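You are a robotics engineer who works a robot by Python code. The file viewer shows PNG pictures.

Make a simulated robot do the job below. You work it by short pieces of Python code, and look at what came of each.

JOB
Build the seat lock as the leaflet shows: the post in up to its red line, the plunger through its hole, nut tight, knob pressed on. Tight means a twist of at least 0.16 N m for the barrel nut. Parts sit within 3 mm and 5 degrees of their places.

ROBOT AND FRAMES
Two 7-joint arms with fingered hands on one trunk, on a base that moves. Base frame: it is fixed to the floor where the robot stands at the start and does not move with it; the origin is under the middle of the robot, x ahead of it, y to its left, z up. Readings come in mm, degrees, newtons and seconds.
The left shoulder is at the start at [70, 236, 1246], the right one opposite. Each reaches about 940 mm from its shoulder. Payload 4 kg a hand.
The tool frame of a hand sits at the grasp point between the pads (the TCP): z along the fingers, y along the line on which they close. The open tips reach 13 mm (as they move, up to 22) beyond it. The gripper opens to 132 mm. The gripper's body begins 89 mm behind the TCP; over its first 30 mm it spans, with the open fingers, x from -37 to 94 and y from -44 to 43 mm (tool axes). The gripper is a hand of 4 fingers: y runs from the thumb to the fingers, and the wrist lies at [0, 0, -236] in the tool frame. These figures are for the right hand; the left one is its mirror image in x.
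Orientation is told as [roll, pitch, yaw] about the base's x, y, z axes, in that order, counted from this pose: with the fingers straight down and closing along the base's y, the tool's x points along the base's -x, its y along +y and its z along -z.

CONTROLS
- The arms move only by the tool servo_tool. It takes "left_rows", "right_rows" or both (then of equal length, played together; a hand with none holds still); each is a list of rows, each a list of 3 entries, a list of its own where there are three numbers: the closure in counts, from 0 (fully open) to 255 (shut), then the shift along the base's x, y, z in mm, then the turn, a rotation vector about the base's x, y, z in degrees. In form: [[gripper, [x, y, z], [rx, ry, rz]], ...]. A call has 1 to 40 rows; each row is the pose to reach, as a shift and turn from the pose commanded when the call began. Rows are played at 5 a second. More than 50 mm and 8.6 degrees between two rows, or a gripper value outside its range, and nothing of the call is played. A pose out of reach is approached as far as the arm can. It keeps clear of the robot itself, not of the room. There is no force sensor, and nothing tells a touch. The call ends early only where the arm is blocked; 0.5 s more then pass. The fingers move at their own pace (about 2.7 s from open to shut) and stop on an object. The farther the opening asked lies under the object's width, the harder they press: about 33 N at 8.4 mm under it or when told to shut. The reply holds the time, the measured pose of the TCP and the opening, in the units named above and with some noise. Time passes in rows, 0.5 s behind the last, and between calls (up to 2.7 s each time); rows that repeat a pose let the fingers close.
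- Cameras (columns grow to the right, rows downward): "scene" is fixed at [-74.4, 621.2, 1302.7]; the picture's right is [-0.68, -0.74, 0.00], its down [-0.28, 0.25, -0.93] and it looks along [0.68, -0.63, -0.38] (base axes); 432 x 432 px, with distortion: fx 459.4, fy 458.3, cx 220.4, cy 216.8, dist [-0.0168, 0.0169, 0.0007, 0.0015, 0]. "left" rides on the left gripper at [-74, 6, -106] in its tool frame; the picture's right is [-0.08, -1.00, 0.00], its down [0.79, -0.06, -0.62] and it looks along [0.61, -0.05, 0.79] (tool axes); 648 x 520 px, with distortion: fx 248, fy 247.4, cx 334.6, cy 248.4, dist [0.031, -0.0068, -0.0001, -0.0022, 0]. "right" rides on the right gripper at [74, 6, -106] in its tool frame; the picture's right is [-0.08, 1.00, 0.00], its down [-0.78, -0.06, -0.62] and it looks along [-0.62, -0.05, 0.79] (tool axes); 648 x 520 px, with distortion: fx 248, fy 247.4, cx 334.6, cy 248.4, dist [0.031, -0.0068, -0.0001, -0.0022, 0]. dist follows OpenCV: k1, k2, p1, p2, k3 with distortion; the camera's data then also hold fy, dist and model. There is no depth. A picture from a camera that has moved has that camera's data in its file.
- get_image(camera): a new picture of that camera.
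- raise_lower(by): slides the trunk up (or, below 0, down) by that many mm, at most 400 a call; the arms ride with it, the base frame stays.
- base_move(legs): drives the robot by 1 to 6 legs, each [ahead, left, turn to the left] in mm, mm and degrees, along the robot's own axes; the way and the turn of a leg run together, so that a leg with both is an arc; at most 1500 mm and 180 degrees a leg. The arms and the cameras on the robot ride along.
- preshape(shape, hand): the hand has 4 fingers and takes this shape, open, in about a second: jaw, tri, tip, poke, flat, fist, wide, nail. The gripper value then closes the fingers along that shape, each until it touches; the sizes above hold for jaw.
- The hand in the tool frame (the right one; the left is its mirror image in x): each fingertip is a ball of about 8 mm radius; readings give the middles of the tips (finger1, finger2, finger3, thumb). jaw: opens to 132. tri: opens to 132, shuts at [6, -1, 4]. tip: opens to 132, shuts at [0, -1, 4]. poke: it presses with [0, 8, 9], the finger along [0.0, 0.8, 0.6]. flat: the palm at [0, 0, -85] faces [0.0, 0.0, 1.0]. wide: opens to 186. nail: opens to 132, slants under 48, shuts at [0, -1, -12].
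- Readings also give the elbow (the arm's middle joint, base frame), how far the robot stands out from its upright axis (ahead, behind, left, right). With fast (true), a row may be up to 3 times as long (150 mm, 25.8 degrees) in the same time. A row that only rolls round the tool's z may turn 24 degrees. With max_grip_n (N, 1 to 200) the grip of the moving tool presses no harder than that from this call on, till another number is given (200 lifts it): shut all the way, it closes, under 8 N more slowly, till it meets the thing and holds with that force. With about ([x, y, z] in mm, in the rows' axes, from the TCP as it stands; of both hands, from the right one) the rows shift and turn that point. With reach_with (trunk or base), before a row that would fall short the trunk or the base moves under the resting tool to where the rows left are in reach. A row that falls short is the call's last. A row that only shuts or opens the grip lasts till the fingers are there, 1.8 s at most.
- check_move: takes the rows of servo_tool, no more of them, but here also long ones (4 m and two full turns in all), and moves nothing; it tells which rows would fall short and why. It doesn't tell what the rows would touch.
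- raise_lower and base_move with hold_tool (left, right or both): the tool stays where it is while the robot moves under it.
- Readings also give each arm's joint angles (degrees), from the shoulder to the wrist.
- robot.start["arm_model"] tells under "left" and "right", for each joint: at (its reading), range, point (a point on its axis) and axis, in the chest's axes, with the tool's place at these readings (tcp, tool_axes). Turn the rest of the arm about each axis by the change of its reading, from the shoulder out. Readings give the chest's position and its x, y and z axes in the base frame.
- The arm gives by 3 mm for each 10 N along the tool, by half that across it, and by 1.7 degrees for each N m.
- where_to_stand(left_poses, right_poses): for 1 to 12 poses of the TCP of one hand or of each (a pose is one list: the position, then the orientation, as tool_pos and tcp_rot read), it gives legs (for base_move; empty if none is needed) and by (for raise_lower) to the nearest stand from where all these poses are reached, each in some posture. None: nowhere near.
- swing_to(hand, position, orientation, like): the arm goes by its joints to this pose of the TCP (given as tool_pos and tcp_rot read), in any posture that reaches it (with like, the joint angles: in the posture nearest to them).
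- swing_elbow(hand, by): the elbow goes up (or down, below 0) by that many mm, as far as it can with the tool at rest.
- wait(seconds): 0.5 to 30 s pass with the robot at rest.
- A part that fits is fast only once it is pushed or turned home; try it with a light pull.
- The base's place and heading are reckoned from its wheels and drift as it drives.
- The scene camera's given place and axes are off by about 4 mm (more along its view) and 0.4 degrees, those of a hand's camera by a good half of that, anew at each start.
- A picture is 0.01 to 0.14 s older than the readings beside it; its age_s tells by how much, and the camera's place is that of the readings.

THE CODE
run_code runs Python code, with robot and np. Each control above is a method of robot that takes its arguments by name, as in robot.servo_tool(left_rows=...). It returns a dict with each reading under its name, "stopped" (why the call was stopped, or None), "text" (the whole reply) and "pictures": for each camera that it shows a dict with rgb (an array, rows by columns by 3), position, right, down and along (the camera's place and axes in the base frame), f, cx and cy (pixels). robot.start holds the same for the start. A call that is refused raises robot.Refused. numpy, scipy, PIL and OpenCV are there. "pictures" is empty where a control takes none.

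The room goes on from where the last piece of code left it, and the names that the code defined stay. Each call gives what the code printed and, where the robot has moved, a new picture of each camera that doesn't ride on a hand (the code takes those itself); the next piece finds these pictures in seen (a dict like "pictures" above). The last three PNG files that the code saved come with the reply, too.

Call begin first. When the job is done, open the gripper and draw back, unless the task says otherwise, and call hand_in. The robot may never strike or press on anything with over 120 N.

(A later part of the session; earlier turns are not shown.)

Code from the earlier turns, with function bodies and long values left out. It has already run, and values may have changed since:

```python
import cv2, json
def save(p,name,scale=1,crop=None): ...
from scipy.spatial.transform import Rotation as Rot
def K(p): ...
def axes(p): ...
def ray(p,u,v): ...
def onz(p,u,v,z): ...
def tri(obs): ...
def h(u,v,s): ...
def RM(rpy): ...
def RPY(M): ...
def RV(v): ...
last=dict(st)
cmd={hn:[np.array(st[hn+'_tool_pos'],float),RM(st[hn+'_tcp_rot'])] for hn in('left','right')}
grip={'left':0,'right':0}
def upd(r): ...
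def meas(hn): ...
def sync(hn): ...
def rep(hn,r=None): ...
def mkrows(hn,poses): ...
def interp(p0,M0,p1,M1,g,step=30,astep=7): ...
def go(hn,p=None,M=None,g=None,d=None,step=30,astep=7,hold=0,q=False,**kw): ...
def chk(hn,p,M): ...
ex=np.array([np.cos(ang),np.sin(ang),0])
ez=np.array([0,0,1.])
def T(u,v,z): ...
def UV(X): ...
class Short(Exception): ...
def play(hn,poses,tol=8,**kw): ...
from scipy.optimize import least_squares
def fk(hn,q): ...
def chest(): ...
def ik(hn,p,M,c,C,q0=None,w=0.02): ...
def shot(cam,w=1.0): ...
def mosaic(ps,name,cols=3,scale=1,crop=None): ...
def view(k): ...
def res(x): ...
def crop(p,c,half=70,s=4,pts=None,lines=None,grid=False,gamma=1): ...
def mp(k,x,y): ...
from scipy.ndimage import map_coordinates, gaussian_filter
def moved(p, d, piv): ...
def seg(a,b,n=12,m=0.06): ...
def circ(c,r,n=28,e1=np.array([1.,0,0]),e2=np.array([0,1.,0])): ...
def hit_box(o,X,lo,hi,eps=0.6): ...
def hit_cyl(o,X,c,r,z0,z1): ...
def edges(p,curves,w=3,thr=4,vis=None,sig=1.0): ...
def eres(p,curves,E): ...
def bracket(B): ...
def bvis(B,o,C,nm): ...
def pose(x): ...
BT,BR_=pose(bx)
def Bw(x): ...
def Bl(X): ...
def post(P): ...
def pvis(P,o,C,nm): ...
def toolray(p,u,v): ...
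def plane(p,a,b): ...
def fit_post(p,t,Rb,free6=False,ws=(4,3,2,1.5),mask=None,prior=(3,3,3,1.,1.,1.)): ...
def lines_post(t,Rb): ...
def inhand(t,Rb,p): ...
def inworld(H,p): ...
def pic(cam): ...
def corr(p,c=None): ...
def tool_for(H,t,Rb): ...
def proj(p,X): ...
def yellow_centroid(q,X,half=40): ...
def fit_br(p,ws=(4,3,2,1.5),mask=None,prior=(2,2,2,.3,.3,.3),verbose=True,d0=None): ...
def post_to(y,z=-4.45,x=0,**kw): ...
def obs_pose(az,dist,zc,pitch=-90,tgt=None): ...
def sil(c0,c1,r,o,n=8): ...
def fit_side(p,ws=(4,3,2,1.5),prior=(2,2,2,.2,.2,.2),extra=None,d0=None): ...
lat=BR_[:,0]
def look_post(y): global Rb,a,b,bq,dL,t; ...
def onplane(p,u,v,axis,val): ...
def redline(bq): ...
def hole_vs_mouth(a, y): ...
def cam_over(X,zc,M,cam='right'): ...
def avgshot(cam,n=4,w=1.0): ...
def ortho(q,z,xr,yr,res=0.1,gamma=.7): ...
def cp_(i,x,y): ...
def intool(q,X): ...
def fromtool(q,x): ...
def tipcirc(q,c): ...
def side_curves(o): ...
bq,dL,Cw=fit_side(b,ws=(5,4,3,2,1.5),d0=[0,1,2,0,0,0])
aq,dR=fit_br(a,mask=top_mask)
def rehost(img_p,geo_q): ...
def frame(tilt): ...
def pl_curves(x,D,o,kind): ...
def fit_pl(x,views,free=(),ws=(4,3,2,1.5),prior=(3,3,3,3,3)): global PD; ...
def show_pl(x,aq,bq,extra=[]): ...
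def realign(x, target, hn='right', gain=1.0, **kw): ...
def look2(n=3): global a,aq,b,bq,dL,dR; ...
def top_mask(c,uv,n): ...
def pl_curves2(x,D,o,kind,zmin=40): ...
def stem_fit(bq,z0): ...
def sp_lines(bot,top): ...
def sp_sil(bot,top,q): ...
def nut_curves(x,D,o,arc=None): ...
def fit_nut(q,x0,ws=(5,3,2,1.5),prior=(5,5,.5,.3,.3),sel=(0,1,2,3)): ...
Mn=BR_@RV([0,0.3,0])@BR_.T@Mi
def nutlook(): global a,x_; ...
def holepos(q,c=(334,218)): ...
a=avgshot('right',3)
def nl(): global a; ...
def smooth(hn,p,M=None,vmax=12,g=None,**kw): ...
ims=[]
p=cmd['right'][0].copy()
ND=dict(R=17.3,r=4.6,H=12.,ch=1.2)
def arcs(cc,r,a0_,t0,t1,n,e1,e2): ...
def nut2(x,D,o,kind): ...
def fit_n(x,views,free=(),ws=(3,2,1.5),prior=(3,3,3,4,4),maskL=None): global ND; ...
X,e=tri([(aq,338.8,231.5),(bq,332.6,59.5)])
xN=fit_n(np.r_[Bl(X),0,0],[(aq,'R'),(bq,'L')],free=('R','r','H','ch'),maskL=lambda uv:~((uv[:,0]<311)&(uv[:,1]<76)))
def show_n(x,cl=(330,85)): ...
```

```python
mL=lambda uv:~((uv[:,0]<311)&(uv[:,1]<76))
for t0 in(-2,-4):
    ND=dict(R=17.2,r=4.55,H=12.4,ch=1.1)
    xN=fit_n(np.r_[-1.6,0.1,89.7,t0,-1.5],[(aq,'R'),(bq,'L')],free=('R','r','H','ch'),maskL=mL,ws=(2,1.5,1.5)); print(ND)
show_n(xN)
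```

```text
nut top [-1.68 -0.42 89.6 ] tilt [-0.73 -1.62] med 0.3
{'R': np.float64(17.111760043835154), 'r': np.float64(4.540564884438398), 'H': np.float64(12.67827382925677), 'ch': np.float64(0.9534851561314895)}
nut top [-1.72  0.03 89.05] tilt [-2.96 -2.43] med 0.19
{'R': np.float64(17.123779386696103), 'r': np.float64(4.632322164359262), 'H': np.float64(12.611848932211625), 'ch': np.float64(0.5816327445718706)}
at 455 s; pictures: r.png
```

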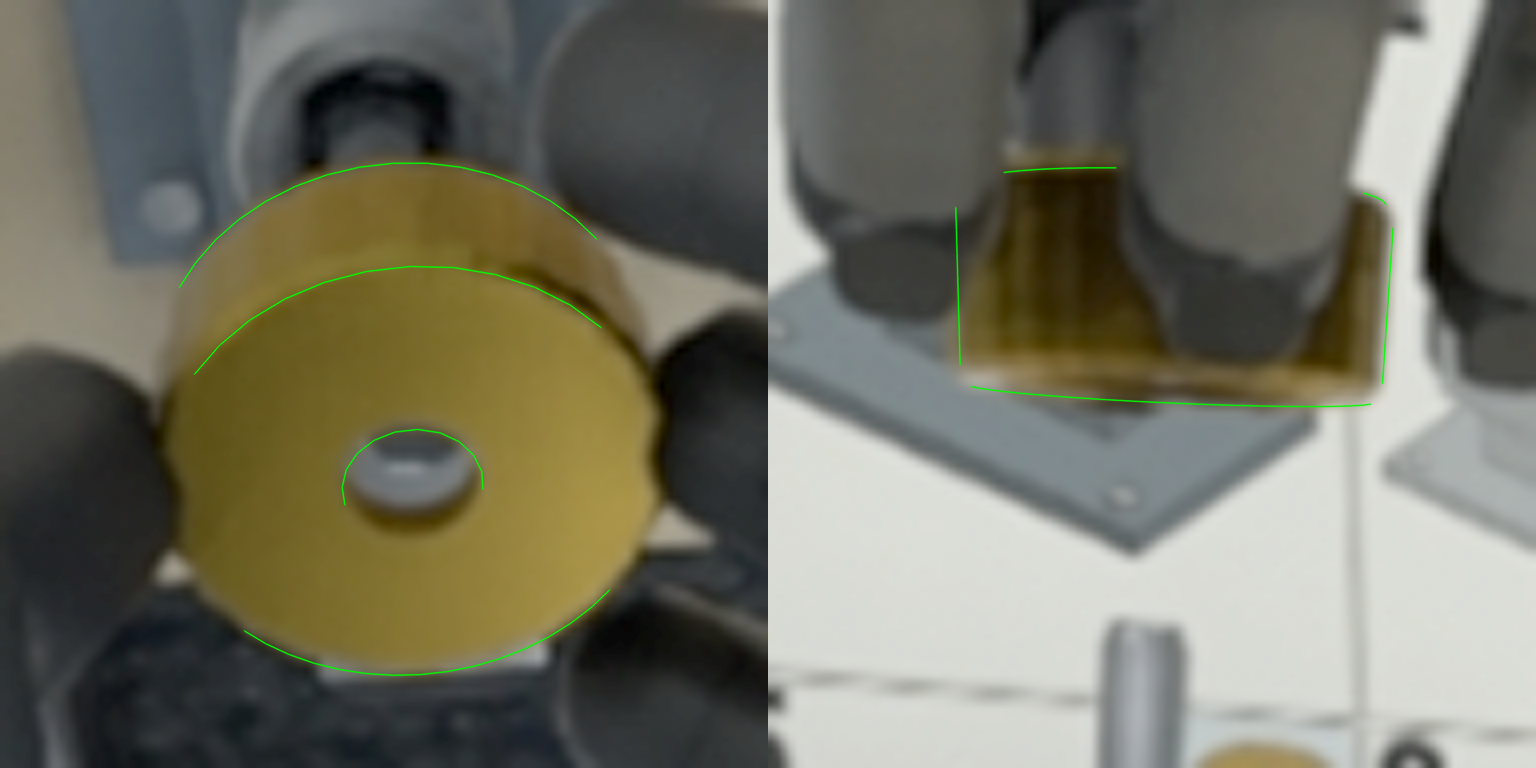

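```python
ND=dict(R=17.15,r=4.6,H=12.6,ch=0.9)
realign(np.r_[-1.7,0.0,89.4,-3.3,-1.8],[0,0.3,75],step=3,astep=0.8)
look2(2); print(holepos(a,(336,229)))
xN=fit_n([0,0.3,75,0,0],[(aq,'R'),(bq,'L')],maskL=lambda uv:~((uv[:,0]<310)&(uv[:,1]<100)),ws=(2.5,2,1.5))
show_n(xN,(330,105))
```

```text
right t 456.3 pos [523.1 327.3 951.8] rot [  2.2  -3.2 108.7] open 28.4 | err [-1.88  0.02 -1.64] rot err [-0.12  0.06 -0.14] stopped None
   joints [94.7, 3.9, -112.0, 88.7, -65.5, 7.5, -4.7] elbow [549.2, 48.4, 1370.1]
side fit d [ 1.06 -1.88  1.11 -0.08  0.13 -0.  ] n 70 med 0.25
bracket fit d [-0.5   0.27 -1.96  0.15  0.02 -0.08] n 57 med 0.18
[338.84 230.21]
nut top [-0.22 -0.1  74.76] tilt [ 1.17 -0.51] med 0.28
at 457 s; pictures: scene, r.png
```

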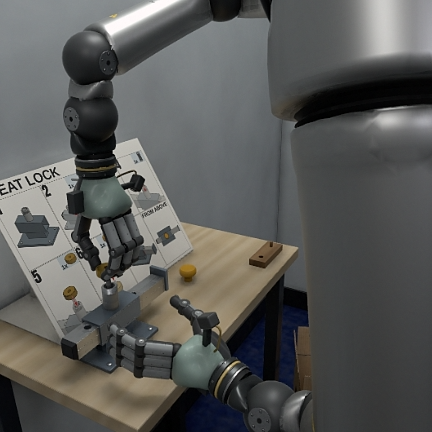

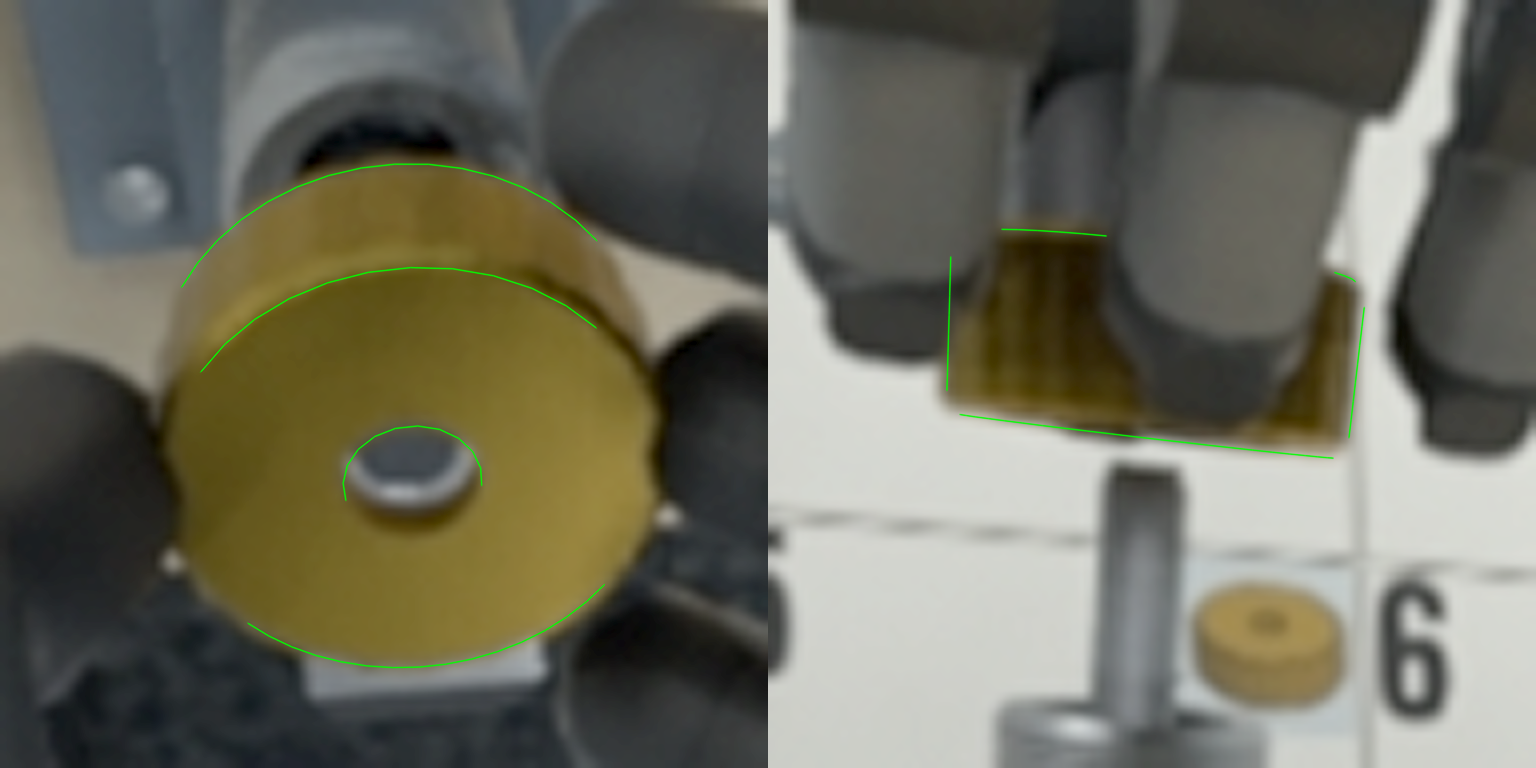

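```python
go('right',d=[0,0,-9]+lat*0.15,step=2.5,q=True); a0=avgshot('right',2,.5); b0_=avgshot('left',2,0)
go('right',d=[0,0,-10],step=1.0)
look2(2)
mosaic([crop(a0,(336,220),(48,48),6,gamma=.7),crop(b0_,(330,120),(48,48),6,gamma=.7),crop(aq,(336,220),(48,48),6,gamma=.7),crop(bq,(330,130),(48,48),6,gamma=.7)],'r.png',2)
```

```text
right t 461.2 pos [524.3 326.7 932.4] rot [  2.2  -3.  108.7] open 28.4 | err [-0.82 -0.63 -2.04] rot err [-0.31 -0.   -0.14] stopped None
   joints [92.7, 3.4, -113.2, 87.2, -64.2, 6.1, -5.6] elbow [550.9, 50.2, 1354.7]
side fit d [ 1.13 -1.89  1.05 -0.07  0.09 -0.  ] n 69 med 0.26
bracket fit d [-1.28  0.83 -1.62  0.01  0.03 -0.05] n 44 med 0.23
at 462 s; pictures: scene, r.png
```

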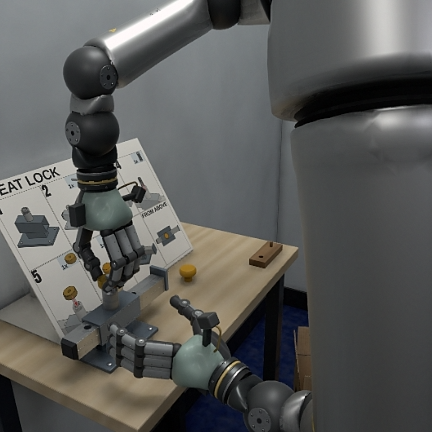

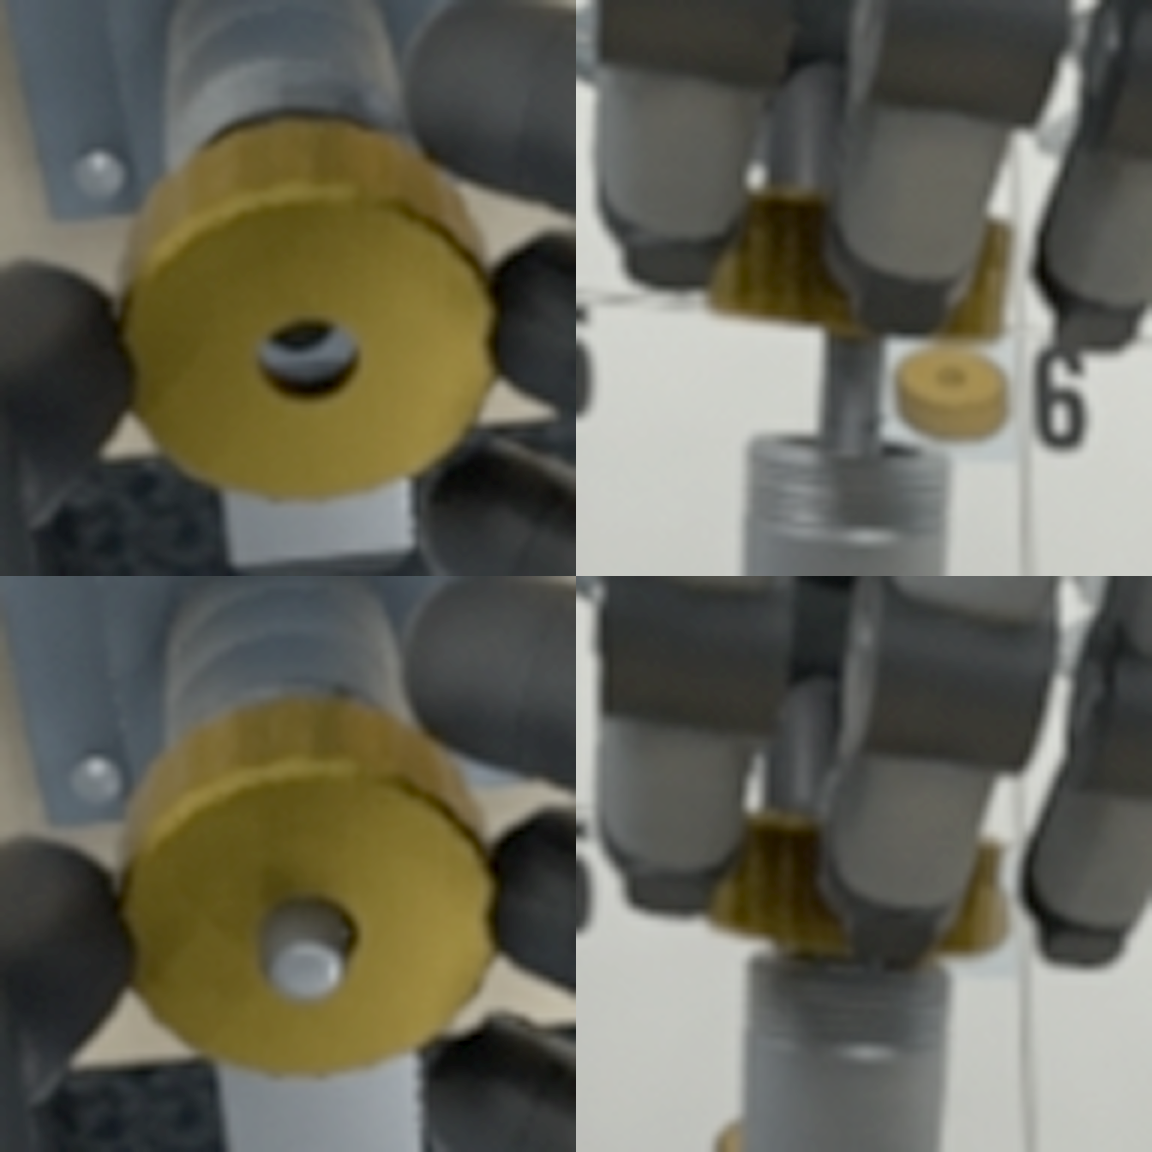

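```python
go('right',d=[0,0,-4.5]+lat*0.3,step=0.8); a0=avgshot('right',2,.5); b0_=avgshot('left',2,0)
go('right',g=160,hold=8,q=True)
go('right',d=[0,0,35],step=7,q=True)
look2(3)
mosaic([crop(a0,(336,220),(48,48),6,gamma=.7),crop(b0_,(330,135),(48,48),6,gamma=.7),crop(aq,(336,205),(48,48),6,gamma=.7),crop(bq,(330,135),(48,48),6,gamma=.7,grid=True)],'r.png',2)
```

```text
right t 463.5 pos [524.4 326.1 929.5] rot [  2.2  -3.  108.7] open 28.4 | err [-1.01 -1.32 -0.44] rot err [-0.31 -0.   -0.14] stopped None
   joints [92.4, 3.2, -113.4, 86.6, -64.0, 6.0, -6.0] elbow [546.5, 51.5, 1351.2]
side fit d [ 1.15 -1.99  1.05 -0.08  0.11 -0.  ] n 70 med 0.29
bracket fit d [-1.08  0.03 -1.65  0.17  0.05  0.  ] n 61 med 0.2
at 469 s; pictures: scene, r.png
```

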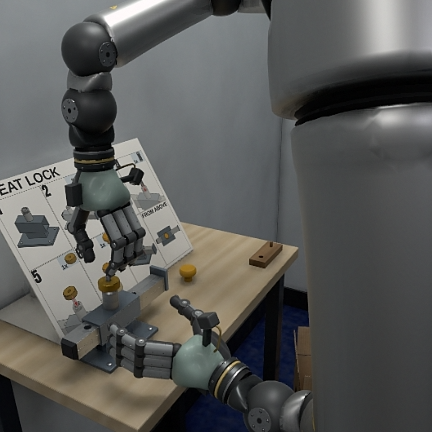

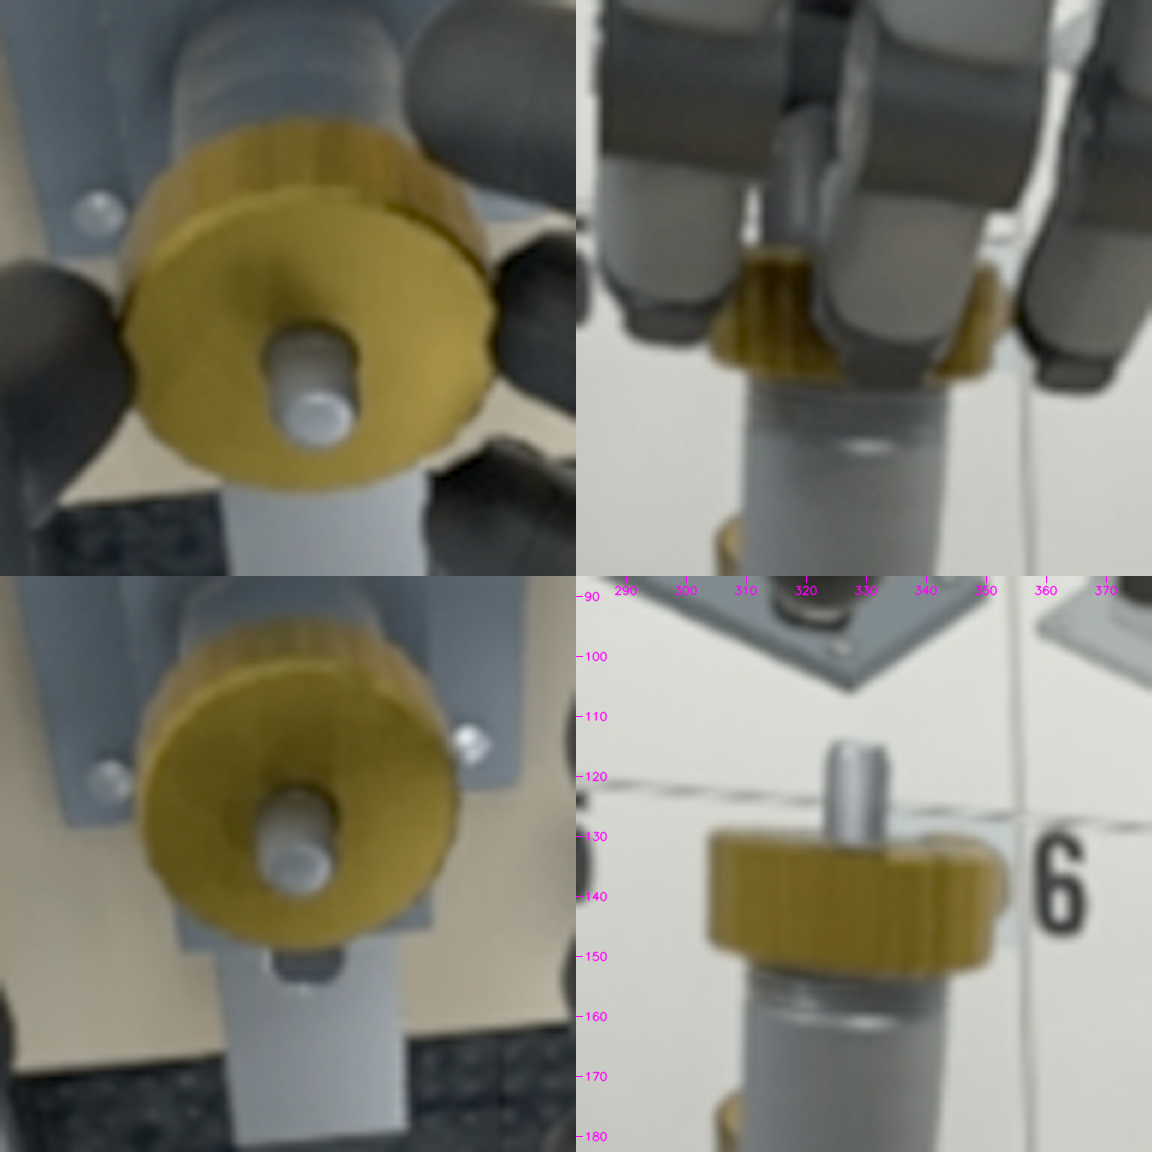

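```python
def nut_side(bq,z0,show=False):
    o=Bl(bq['position'])
    def cur(x):
        c=np.array([0,x[0],x[1]]); F=RV([x[2],0,0]); e1,e2,up=F.T; a0_=np.arctan2(o[1],o[0]); R_,H,ch=ND['R'],ND['H'],ND['ch']
        return [Bw(k) for k in sil(c-up*(H-2),c-up*2,R_,o,6)+[arcs(c-up*H,R_-ch,a0_,-70,70,24,e1,e2),arcs(c,R_-ch,a0_,180+20,180+75,8,e1,e2),arcs(c,R_-ch,a0_,180-45,180-20,4,e1,e2)]]
    x=np.array([0,z0,0.])
    for w in(3.5,2.5,1.5):
        E=edges(bq,cur(x),w,4); x=least_squares(lambda x:np.r_[eres(bq,cur(x),E)/.4,x[2]/3],x,loss='soft_l1').x
    print('nut y,ztop,tilt',x); return x,cur(x)
xs,C_=nut_side(bq,49.5); zN=xs[1]
save(crop(bq,(330,135),(40,35),9,lines=C_),'l.png')
AX=np.array([BT[0],BT[1],0])+np.array([1.3,0.0,0]); ZO=876.9; GC=np.array([0,1.8,0.])
def tp_(yaw,zl):
    M=RM([0,0,yaw]); p=AX-M@GC; p[2]=ZO+zl; return p,M
def turn(y0,y1,z0,z1,g,dstep=8,**kw):
    n=int(np.ceil(abs(y1-y0)/dstep)); ps=[(g,*tp_(y0+(y1-y0)*i/n,z0+(z1-z0)*i/n)) for i in range(1,n+1)]
    k=int(160//dstep); k=int(np.ceil(n/np.ceil(n/k)))
    for i in range(0,n,k): play('right',ps[i:i+k],**kw)
go('right',*tp_(108.9,70),step=5,astep=2,q=True); go('right',*tp_(108.9,zN+3),step=6)
cal=[]; y=108.9
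def calshot(y):
    a=avgshot('right',2,.5); cal.append((y,a)); print(y,last['right_joint angles'][6],meas('right')[0]-cmd['right'][0])
calshot(y)
for y1 in(18.9,-40,108.9,198.9,255):
    turn(y,y1,zN+3,zN+3,160); y=y1; calshot(y)
mosaic([crop(a,(334,228),(50,45),5,gamma=.7,grid=True) for _,a in cal],'r.png',3)
```

```text
nut y,ztop,tilt [ 0.09 50.09 -0.59]
right t 471.7 pos [522.7 326.7 928.8] rot [ -0.1   0.1 108.6] open 48.5 | err [-1.21  0.03 -1.19] rot err [-0.06 -0.13 -0.3 ] stopped None
   joints [93.2, 0.5, -114.7, 86.8, -65.6, 4.3, -3.2] elbow [542.2, 67.1, 1359.7]
108.9 -3.2 [-1.41  0.13 -1.19]
18.9 80.4 [-0.89 -0.18 -1.29]
-40 138.6 [-0.75 -0.41 -2.19]
108.9 2.0 [-0.81 -0.37 -1.29]
198.9 -85.0 [-0.93  1.11 -1.79]
255 -140.1 [-0.47  0.55 -1.09]
at 489 s; pictures: scene, l.png, r.png
```

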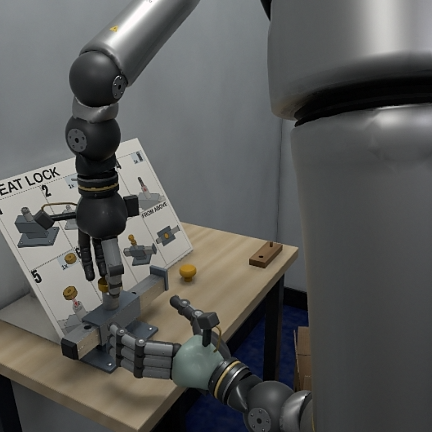

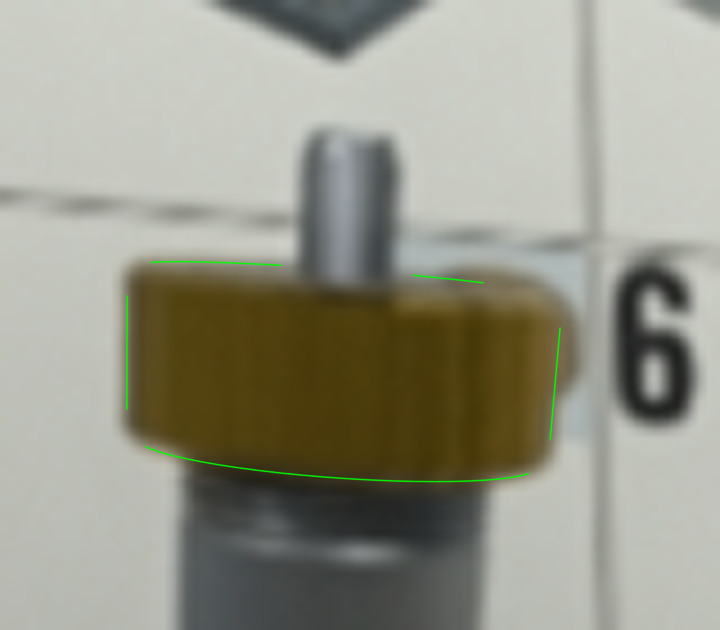

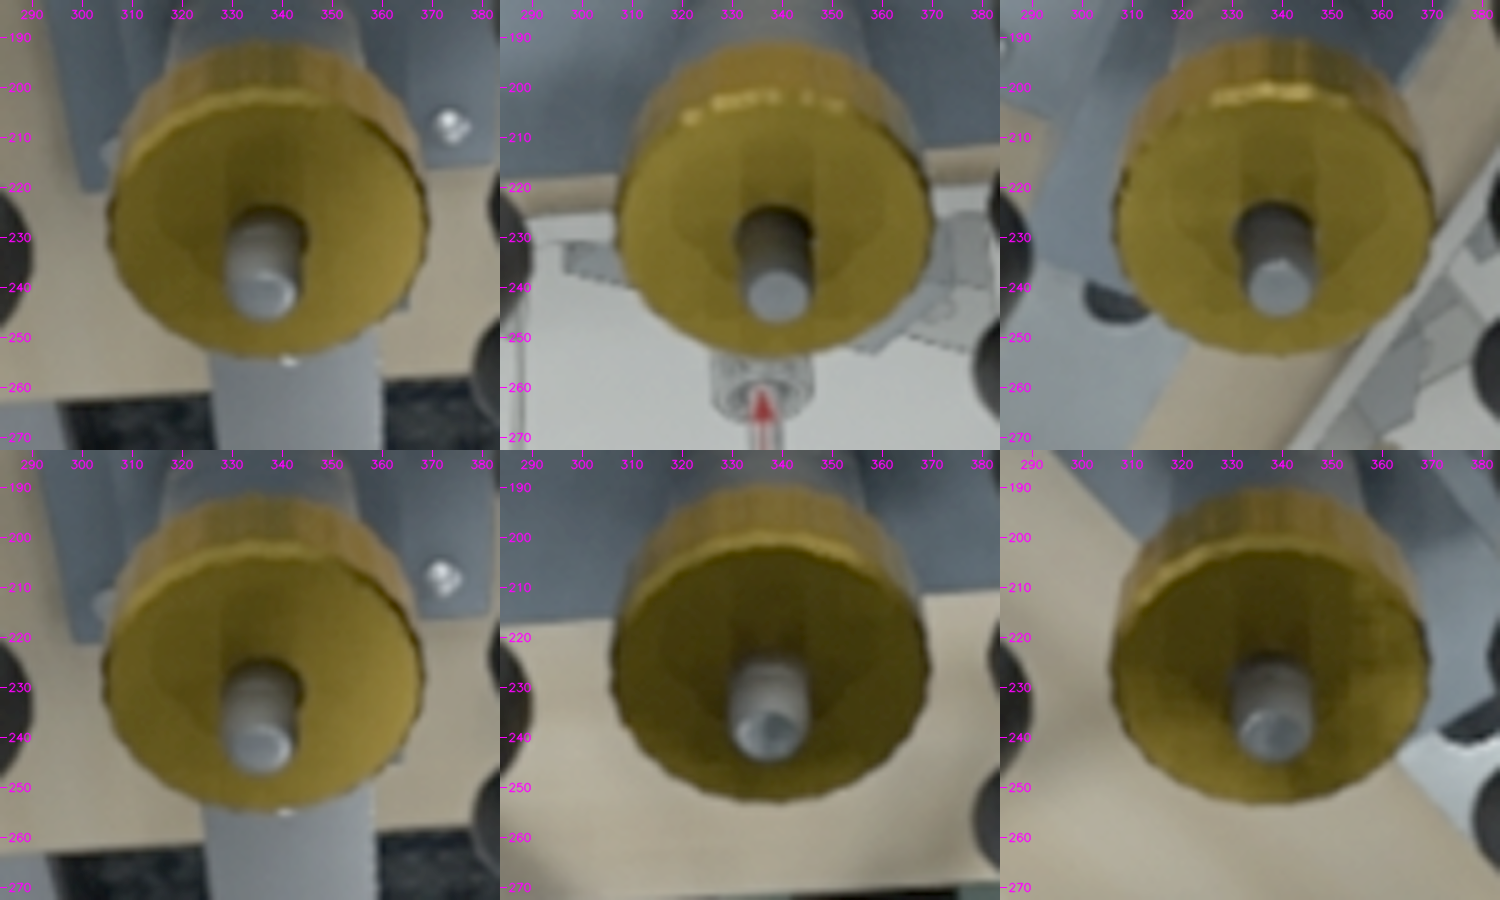

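```python
GC=np.array([0,2.0,0])
go('right',*tp_(255,zN-1.5),step=2,q=True)
go('right',g=180,hold=1,q=True,max_grip_n=7); go('right',g=215,hold=6,q=True,max_grip_n=7); print(last['right_opening'],last['right_fingertips'])
ims=[avgshot('right',2,0)]
go('right',*tp_(255,zN-2.3),q=True)
z=zN-2.3; y=255
for y1 in(155,55,-45):
    turn(y,y1,z,z-0.4,215,dstep=6); z-=0.4; y=y1; rep('right'); ims.append(avgshot('right',2,0))
go('right',g=160,hold=8,q=True)
turn(y,18.9,z,z+1,160); y=18.9
b=avgshot('left',3,.5); bq,dL,Cw=fit_side(b,ws=(3,2,1.5),d0=dL); xs,C_=nut_side(bq,zN-1)
mosaic([crop(a,(334,228),(55,50),4,gamma=.7,grid=True) for a in ims],'r.png',4); save(crop(bq,(330,135),(50,35),8,lines=C_),'l.png')
```

```text
26.3 [[22.3, 16.1, 3.6], [0.0, 25.6, 6.6], [-23.6, 18.7, 3.1], [0.6, -22.8, 3.0]]
right t 497.0 pos [523.2 328.7 923.8] rot [  0.1   0.1 155.1] open 25.8 | err [ 0.15  0.8  -0.49] rot err [-0.13 -0.05  0.1 ] stopped None
   joints [90.8, 0.8, -112.3, 85.4, -67.9, 2.4, -51.3] elbow [545.0, 66.0, 1342.7]
right t 500.8 pos [523.9 325.2 921.5] rot [ 0.   0.2 55.1] open 25.1 | err [ 0.05  0.26 -2.39] rot err [-0.16  0.11  0.1 ] stopped None
   joints [86.9, 2.5, -107.1, 84.5, -72.6, -1.5, 46.1] elbow [545.3, 56.1, 1321.1]
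right t 504.6 pos [518.8 325.5 921.8] rot [ -0.3   0.2 -45.1] open 25.9 | err [-1.99  0.83 -1.69] rot err [-0.07  0.35 -0.1 ] stopped None
   joints [85.7, 3.0, -105.6, 84.8, -73.8, -2.6, 146.0] elbow [543.4, 53.1, 1317.7]
side fit d [ 0.87 -1.6   1.17 -0.11  0.16  0.  ] n 70 med 0.28
nut y,ztop,tilt [-0.14 48.8  -0.12]
at 510 s; pictures: scene, r.png, l.png
```

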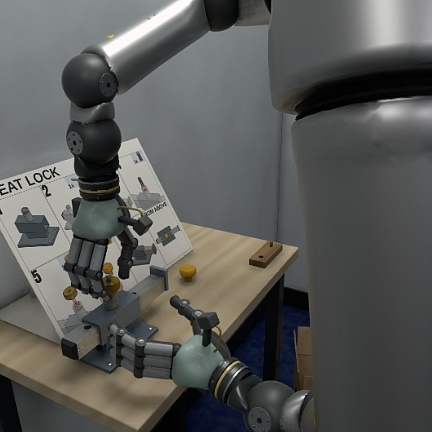

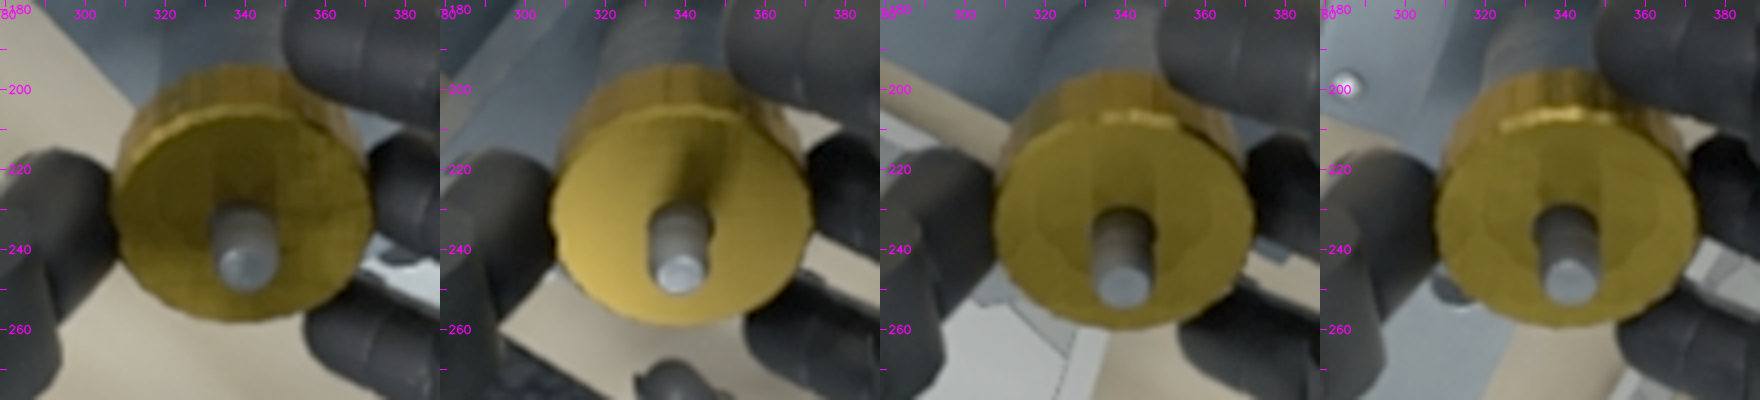

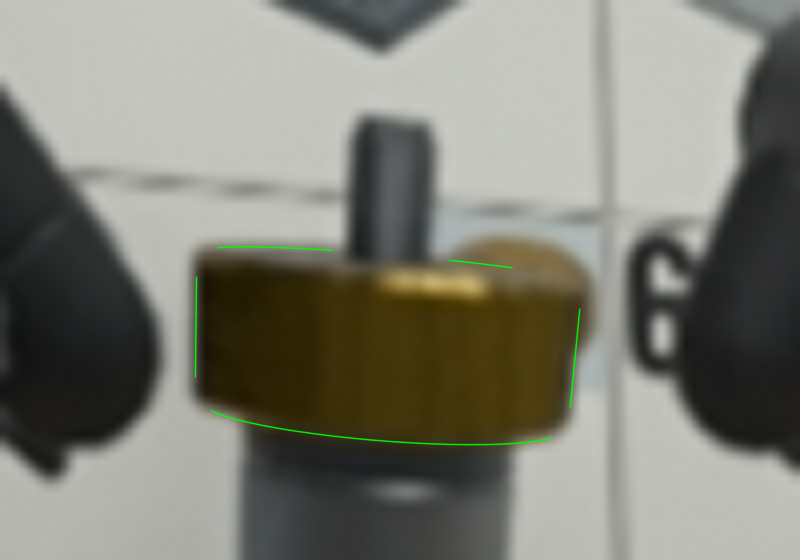

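```python
zN=xs[1]; hist=[50.09,zN]; side=[]
def stroke(N=7,y0=255,y1=-45,drop=1.25,dstep=8,pre=0.6):
    global y,zN,b,bq,dL,xs,C_
    zc=cmd['right'][0][2]-ZO
    turn(y,y0,zc,zN-0.5,160); y=y0
    go('right',g=180,hold=1,q=True,max_grip_n=N); go('right',g=215,hold=6,q=True,max_grip_n=N)
    turn(y0,y1,zN-0.5-pre,zN-0.5-pre-drop,215,dstep=dstep); y=y1
    e=Rot.from_matrix(meas('right')[1]@cmd['right'][1].T).as_rotvec(degrees=True)
    print('end of stroke: open',last['right_opening'],'rot err',e,'pos err',meas('right')[0]-cmd['right'][0],'tips x',[t_[0] for t_ in last['right_fingertips']])
    go('right',g=160,hold=8,q=True)
    zc=cmd['right'][0][2]-ZO; turn(y,18.9,zc,zc+1,160); y=18.9
    b=avgshot('left',3,.5); bq,dL,Cw=fit_side(b,ws=(3,2,1.5),d0=dL); xs,C_=nut_side(bq,zN-drop*0.7)
    zN=xs[1]; hist.append(zN); side.append(crop(bq,(330,138),(45,35),5,lines=C_))
for k in range(3):
    stroke()
    if hist[-2]-hist[-1]<0.75: break
print(np.array(hist)); mosaic(side,'l.png',3)
```

```text
end of stroke: open 26.8 rot err [ 0.14  0.28 -0.2 ] pos err [-1.89 -0.87 -2.25] tips x [23.4, 0.5, -23.1, 0.4]
side fit d [ 0.95 -1.84  1.15 -0.08  0.19 -0.  ] n 73 med 0.26
nut y,ztop,tilt [-0.19 47.7   0.42]
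end of stroke: open 27.6 rot err [ 0.07  0.35 -0.1 ] pos err [-0.29  0.63 -1.35] tips x [22.9, -0.7, -23.9, 0.2]
side fit d [ 0.93 -1.79  1.13 -0.07  0.18 -0.  ] n 73 med 0.28
nut y,ztop,tilt [-0.15 46.43  0.13]
end of stroke: open 27.7 rot err [ 0.    0.28 -0.1 ] pos err [-0.09  0.43 -1.68] tips x [23.1, -0.1, -22.2, 0.4]
side fit d [ 0.65 -2.12  1.12 -0.08  0.19 -0.  ] n 71 med 0.24
nut y,ztop,tilt [-0.14 45.22  0.31]
[50.09 48.8  47.7  46.43 45.22]
at 581 s; pictures: scene, l.png
```

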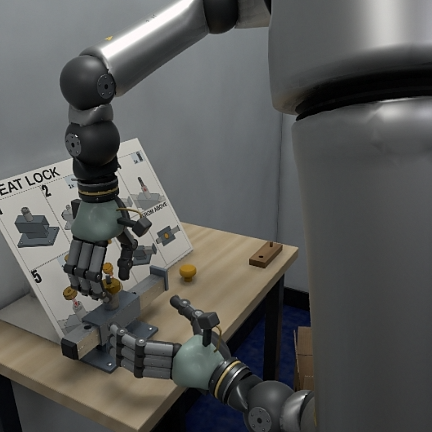

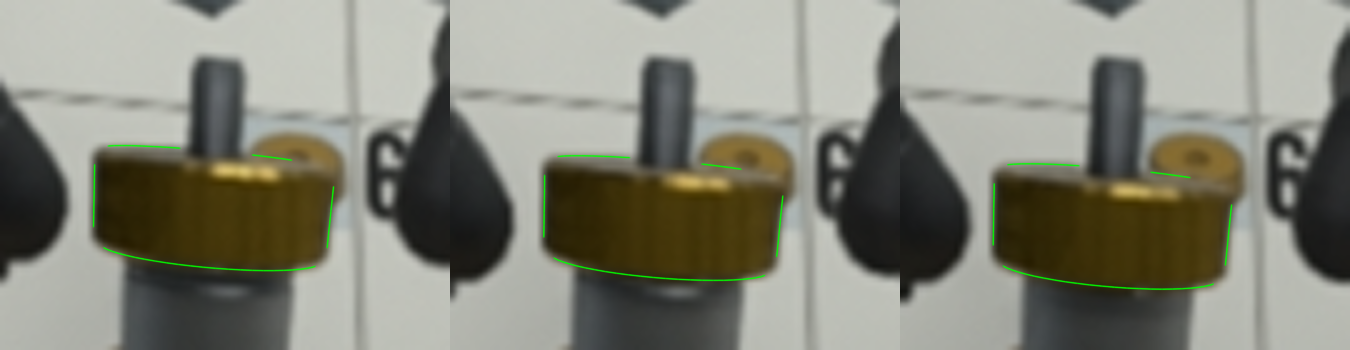

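```python
side=[]
for k in range(4):
    stroke(drop=1.1,pre=0.3)
    if hist[-2]-hist[-1]<0.85: break
print(np.array(hist)); mosaic(side,'l.png',len(side))
```

```text
end of stroke: open 24.8 rot err [-0.07  0.21 -0.3 ] pos err [ 0.91 -0.37 -1.32] tips x [23.1, 0.3, -23.1, -0.1]
side fit d [ 0.66 -2.18  1.1  -0.09  0.2  -0.  ] n 71 med 0.21
nut y,ztop,tilt [-0.19 44.32  0.56]
end of stroke: open 27.2 rot err [0.14 0.14 0.  ] pos err [-0.09 -0.97 -1.02] tips x [22.1, -0.6, -22.8, -0.4]
side fit d [ 0.7  -2.07  1.08 -0.08  0.19  0.  ] n 69 med 0.22
nut y,ztop,tilt [-0.11 44.28  0.65]
[50.09 48.8  47.7  46.43 45.22 44.32 44.28]
at 630 s; pictures: scene, l.png
```

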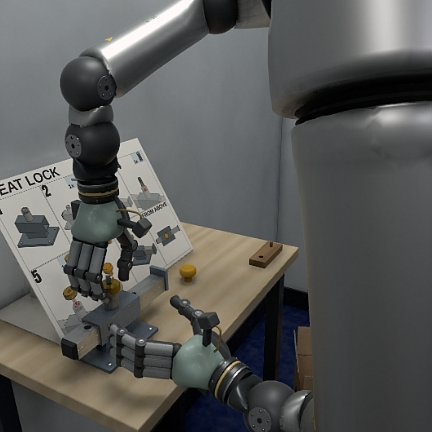

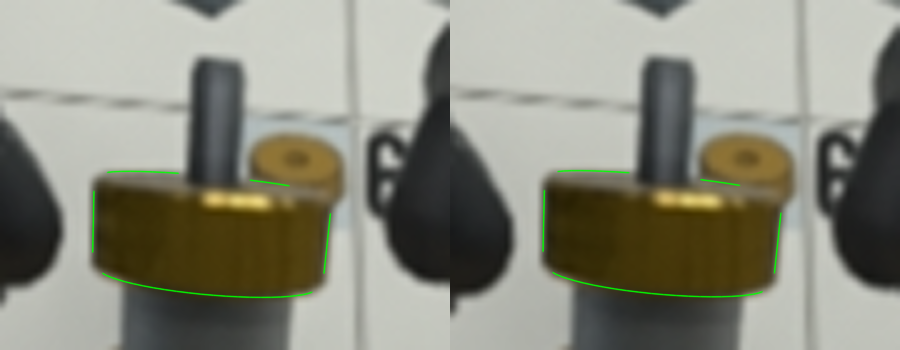

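```python
def knurl(bq,z):
    th=np.radians(np.arange(170-60,170+60,0.5)); out=0
    for dz in np.arange(3.5,9.6,0.5):
        P=Bw(np.c_[17.1*np.cos(th),17.1*np.sin(th),np.full_like(th,z-dz)]); uv=proj(bq,P)
        out=out+map_coordinates(bq['rgb'][...,0].astype(float),[uv[:,1],uv[:,0]],order=3)
    out/=13; return (out-gaussian_filter(out,12))/gaussian_filter(out,12)
KN=[]; side=[]
def sidelook():
    global b,bq,dL,xs,C_,zN
    b=avgshot('left',8,.5); bq,dL,Cw=fit_side(b,ws=(3,2,1.5),d0=dL); xs,C_=nut_side(bq,zN); zN=xs[1]; KN.append(knurl(bq,zN)); side.append(crop(bq,(328,142),(32,25),9,gamma=.6))
sidelook()
def tighten(N,y0=60,y1=0):
    global y
    zc=cmd['right'][0][2]-ZO; turn(y,y0,zc,zN-0.5,160); y=y0
    go('right',g=180,hold=1,q=True,max_grip_n=7); go('right',g=215,hold=5,q=True,max_grip_n=7); go('right',g=225,hold=4,q=True,max_grip_n=N)
    print('grip',N,last['right_opening'],last['right_fingertips'])
    turn(y0,y1,zN-0.5,zN-0.6,225,dstep=3); y=y1; a1=corr(pic('right')); rep('right'); print(last['right_fingertips'])
    go('right',g=160,hold=8,q=True); a2=corr(pic('right')); rep('right')
    turn(y,18.9,zN-0.6,zN+0.5,160); y=18.9; sidelook(); return a1,a2
A14=tighten(14)
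mosaic(side,'l.png',2); mosaic([crop(q,(334,200),(150,150),3) for q in A14],'r.png',2)
import matplotlib; matplotlib.use('Agg')
```

```text
side fit d [ 0.73 -2.13  1.05 -0.08  0.2  -0.  ] n 71 med 0.24
nut y,ztop,tilt [-0.17 44.26  0.67]
grip 14 22.9 [[23.0, 11.7, 3.2], [-0.4, 26.6, 5.8], [-23.6, 11.8, 3.0], [0.0, -21.5, 2.9]]
right t 640.4 pos [520.5 322.7 918.3] rot [0.  0.2 0.3] open 22.9 | err [-1.71 -1.39 -2.26] rot err [-0.   0.2  0.3] stopped None
   joints [87.4, 2.5, -108.6, 85.2, -71.1, -0.9, 101.4] elbow [546.6, 56.6, 1325.3]
[[22.8, 9.5, 2.8], [-0.4, 26.6, 5.8], [-23.6, 11.8, 3.0], [0.0, -19.9, 3.3]]
right t 643.3 pos [523.3 323.7 919.1] rot [0.1 0.  0.1] open 49.7 | err [ 1.09 -0.39 -1.46] rot err [0.1 0.  0.1] stopped None
   joints [87.4, 2.5, -108.6, 85.1, -71.1, -1.0, 101.6] elbow [546.6, 56.6, 1325.3]
side fit d [ 0.68 -2.11  1.08 -0.06  0.2  -0.01] n 72 med 0.26
nut y,ztop,tilt [-0.08 44.25  0.76]
Traceback (most recent call last):
  File "code90", line 23, in <module>
    import matplotlib; matplotlib.use('Agg')
    ^^^^^^^^^^^^^^^^^
ModuleNotFoundError: No module named 'matplotlib'
at 645 s; pictures: scene, l.png, r.png
```

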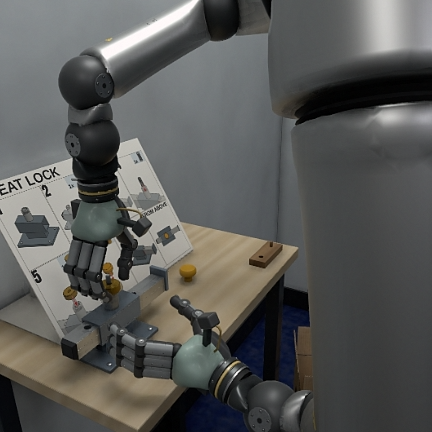

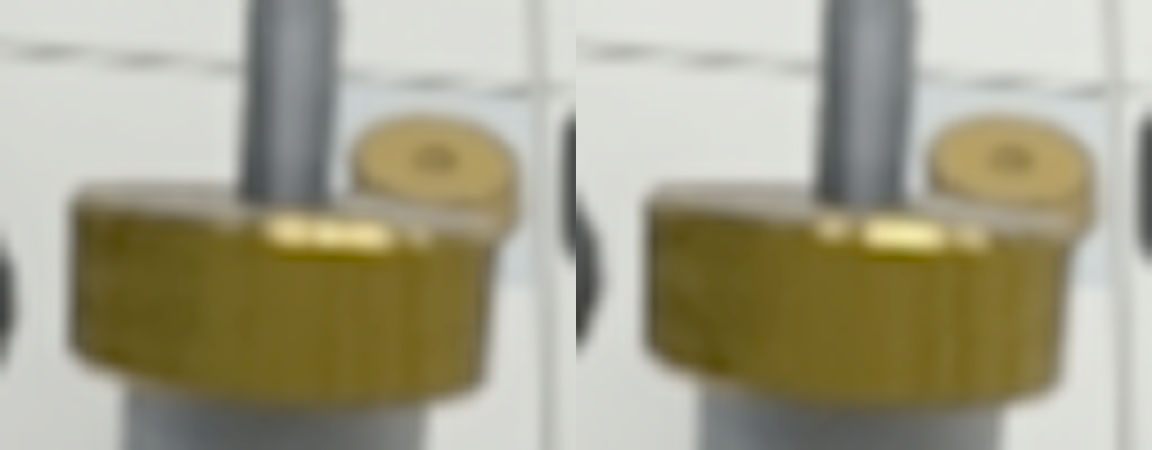

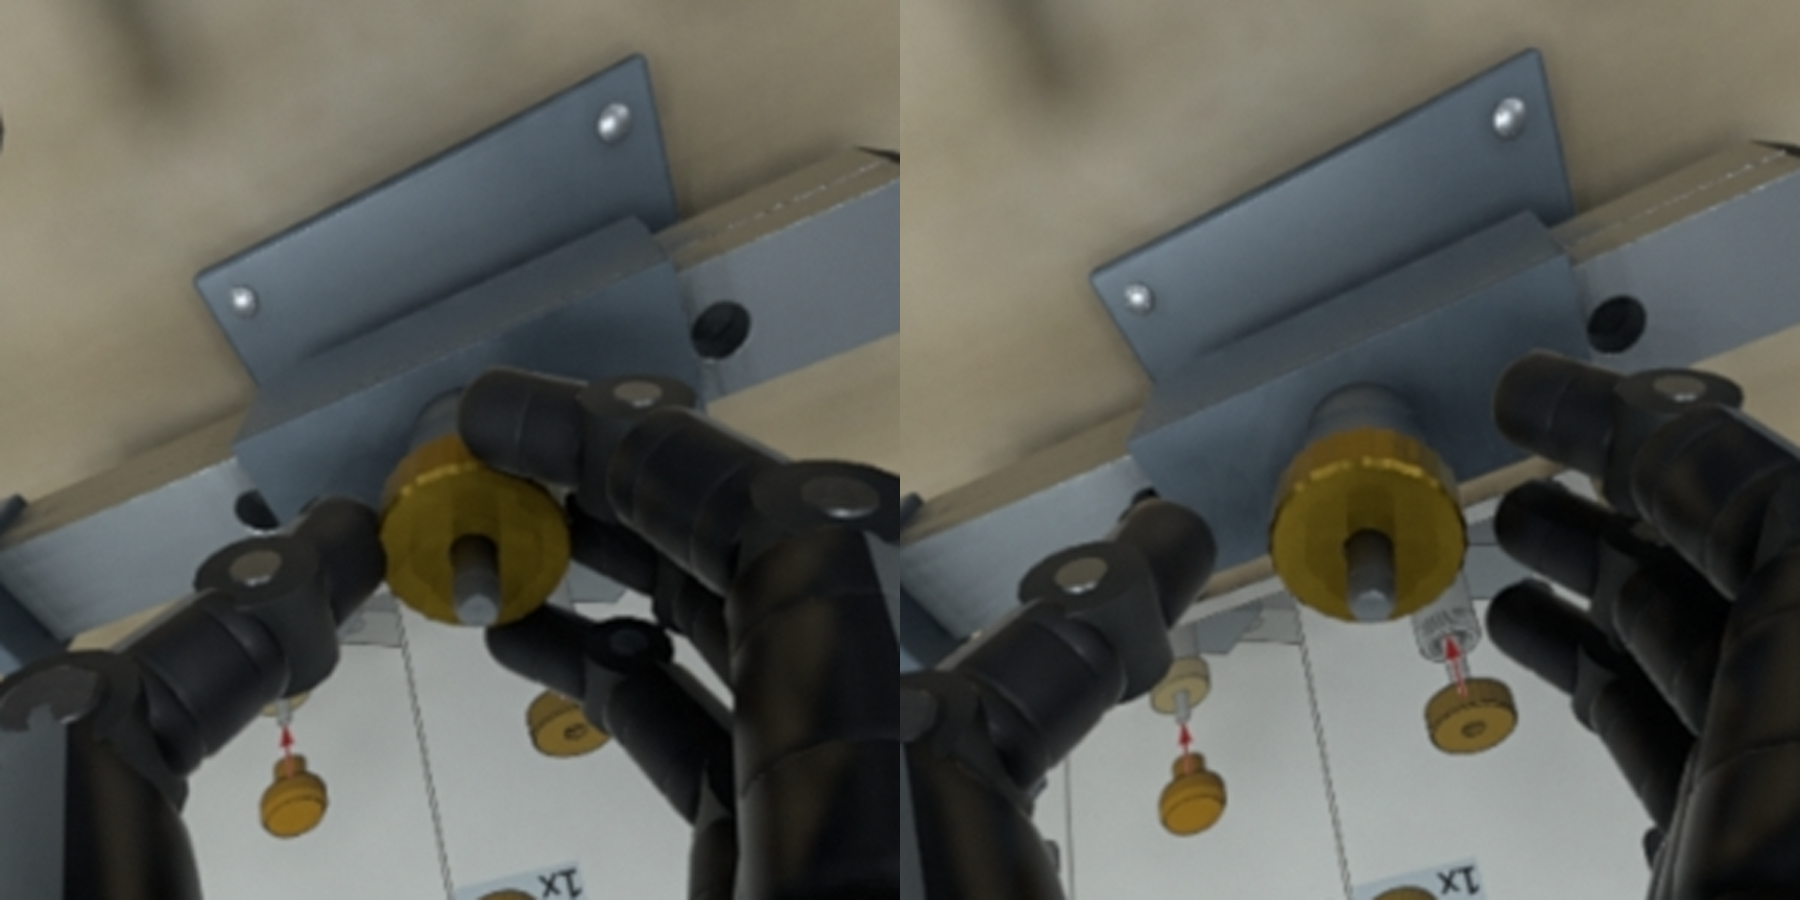

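```python
def relpose(a1,a2):
    g1=cv2.cvtColor(a1['rgb'],cv2.COLOR_RGB2GRAY); g2=cv2.cvtColor(a2['rgb'],cv2.COLOR_RGB2GRAY)
    m=np.zeros_like(g1); m[5:165,5:640]=255; m[262:380,262:335]=255; m[290:380,262:375]=255; m[165:215,5:250]=255
    p0=cv2.goodFeaturesToTrack(cv2.GaussianBlur(g1,(0,0),1),120,0.02,6,mask=m)
    p1,st_,err=cv2.calcOpticalFlowPyrLK(g1,g2,p0,None,winSize=(15,15),maxLevel=2,criteria=(3,50,0.001)); ok=st_[:,0]==1; p0=p0[ok,0];p1=p1[ok,0]
    X=[]
    for u,v in p0:
        o,d=ray(a1,u,v); P=onz(a1,u,v,803); Q=onz(a1,u,v,860); ql=Bl(Q)
        if abs(ql[0])<24 and -140<ql[1]<105: P=Q
        elif P@ex>668: n=ex-0.606*ez; P=o+d*((672.8-0.606*810)-n@o)/(n@d)
        X.append(P)
    X=np.array(X); piv=Bw([0,0,40])
    s=least_squares(lambda d:(proj(moved(a1,d,piv),X)-p1).ravel()/.15,np.zeros(6),loss='cauchy')
    print('n',len(X),'hand moved by',s.x[:3],'deg',s.x[3:].round(3),'med px',np.median(np.abs(s.fun)).round(2)*.15); return s.x
relpose(*A14)
def kshift(k0,k1):
    cc=[(np.corrcoef(k0[40:-40],np.roll(k1,s)[40:-40])[0,1],s*.5) for s in range(-40,41)]; print(sorted(cc)[::-1][:5])
kshift(KN[0],KN[1])
```

```text
n 66 hand moved by [ 0.82  0.76 -0.04] deg [ 0.17 -0.24 -0.19] med px 0.11699999999999999
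[(np.float64(0.5222149385472677), 6.5), (np.float64(0.5118070258689552), 6.0), (np.float64(0.5091518995019824), -7.0), (np.float64(0.5061965579032289), 7.0), (np.float64(0.5002774370326013), -6.5)]
at 645 s; pictures: none, as the robot has not moved
```

```python
A26=tighten(26,45,0); relpose(*A26); kshift(KN[1],KN[2]); kshift(KN[0],KN[2])
mosaic(side,'l.png',3); mosaic([crop(q,(334,200),(100,100),4) for q in A26],'r.png',2)
```

```text
grip 26 23.7 [[23.5, 8.8, 1.9], [0.8, 26.7, 5.1], [-22.7, 6.6, 0.7], [-0.5, -19.5, 1.2]]
right t 653.7 pos [520.9 322.4 919.8] rot [0.  0.5 0.6] open 22.5 | err [-1.31 -1.69 -0.75] rot err [-0.   0.5  0.6] stopped None
   joints [85.8, 3.1, -106.4, 84.7, -73.1, -2.3, 100.0] elbow [549.6, 54.8, 1316.6]
[[22.5, 9.1, 0.8], [0.8, 26.7, 5.1], [-22.7, 6.6, 0.7], [0.2, -18.3, 3.1]]
right t 656.6 pos [522.5 324.1 917.3] rot [0.  0.3 0.1] open 50.0 | err [ 0.29  0.01 -3.25] rot err [-0.   0.3  0.1] stopped None
   joints [85.8, 3.0, -106.3, 84.5, -73.0, -2.4, 100.4] elbow [546.5, 53.1, 1318.2]
side fit d [ 0.8  -2.08  1.05 -0.08  0.18  0.  ] n 71 med 0.25
nut y,ztop,tilt [-0.15 44.18  0.58]
n 66 hand moved by [ 0.95  1.79 -0.73] deg [ 0.29 -0.28 -0.67] med px 0.162
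[(np.float64(0.7427162294360095), -5.5), (np.float64(0.7310167144841345), -5.0), (np.float64(0.7238706939524933), -6.0), (np.float64(0.6886927713829165), -4.5), (np.float64(0.6765534541226321), -6.5)]
[(np.float64(0.9068327216121382), 1.0), (np.float64(0.8979670579138295), 1.5), (np.float64(0.8826691722588322), 0.5), (np.float64(0.857637429505306), 2.0), (np.float64(0.8256482129780613), 0.0)]
at 658 s; pictures: scene, l.png, r.png
```

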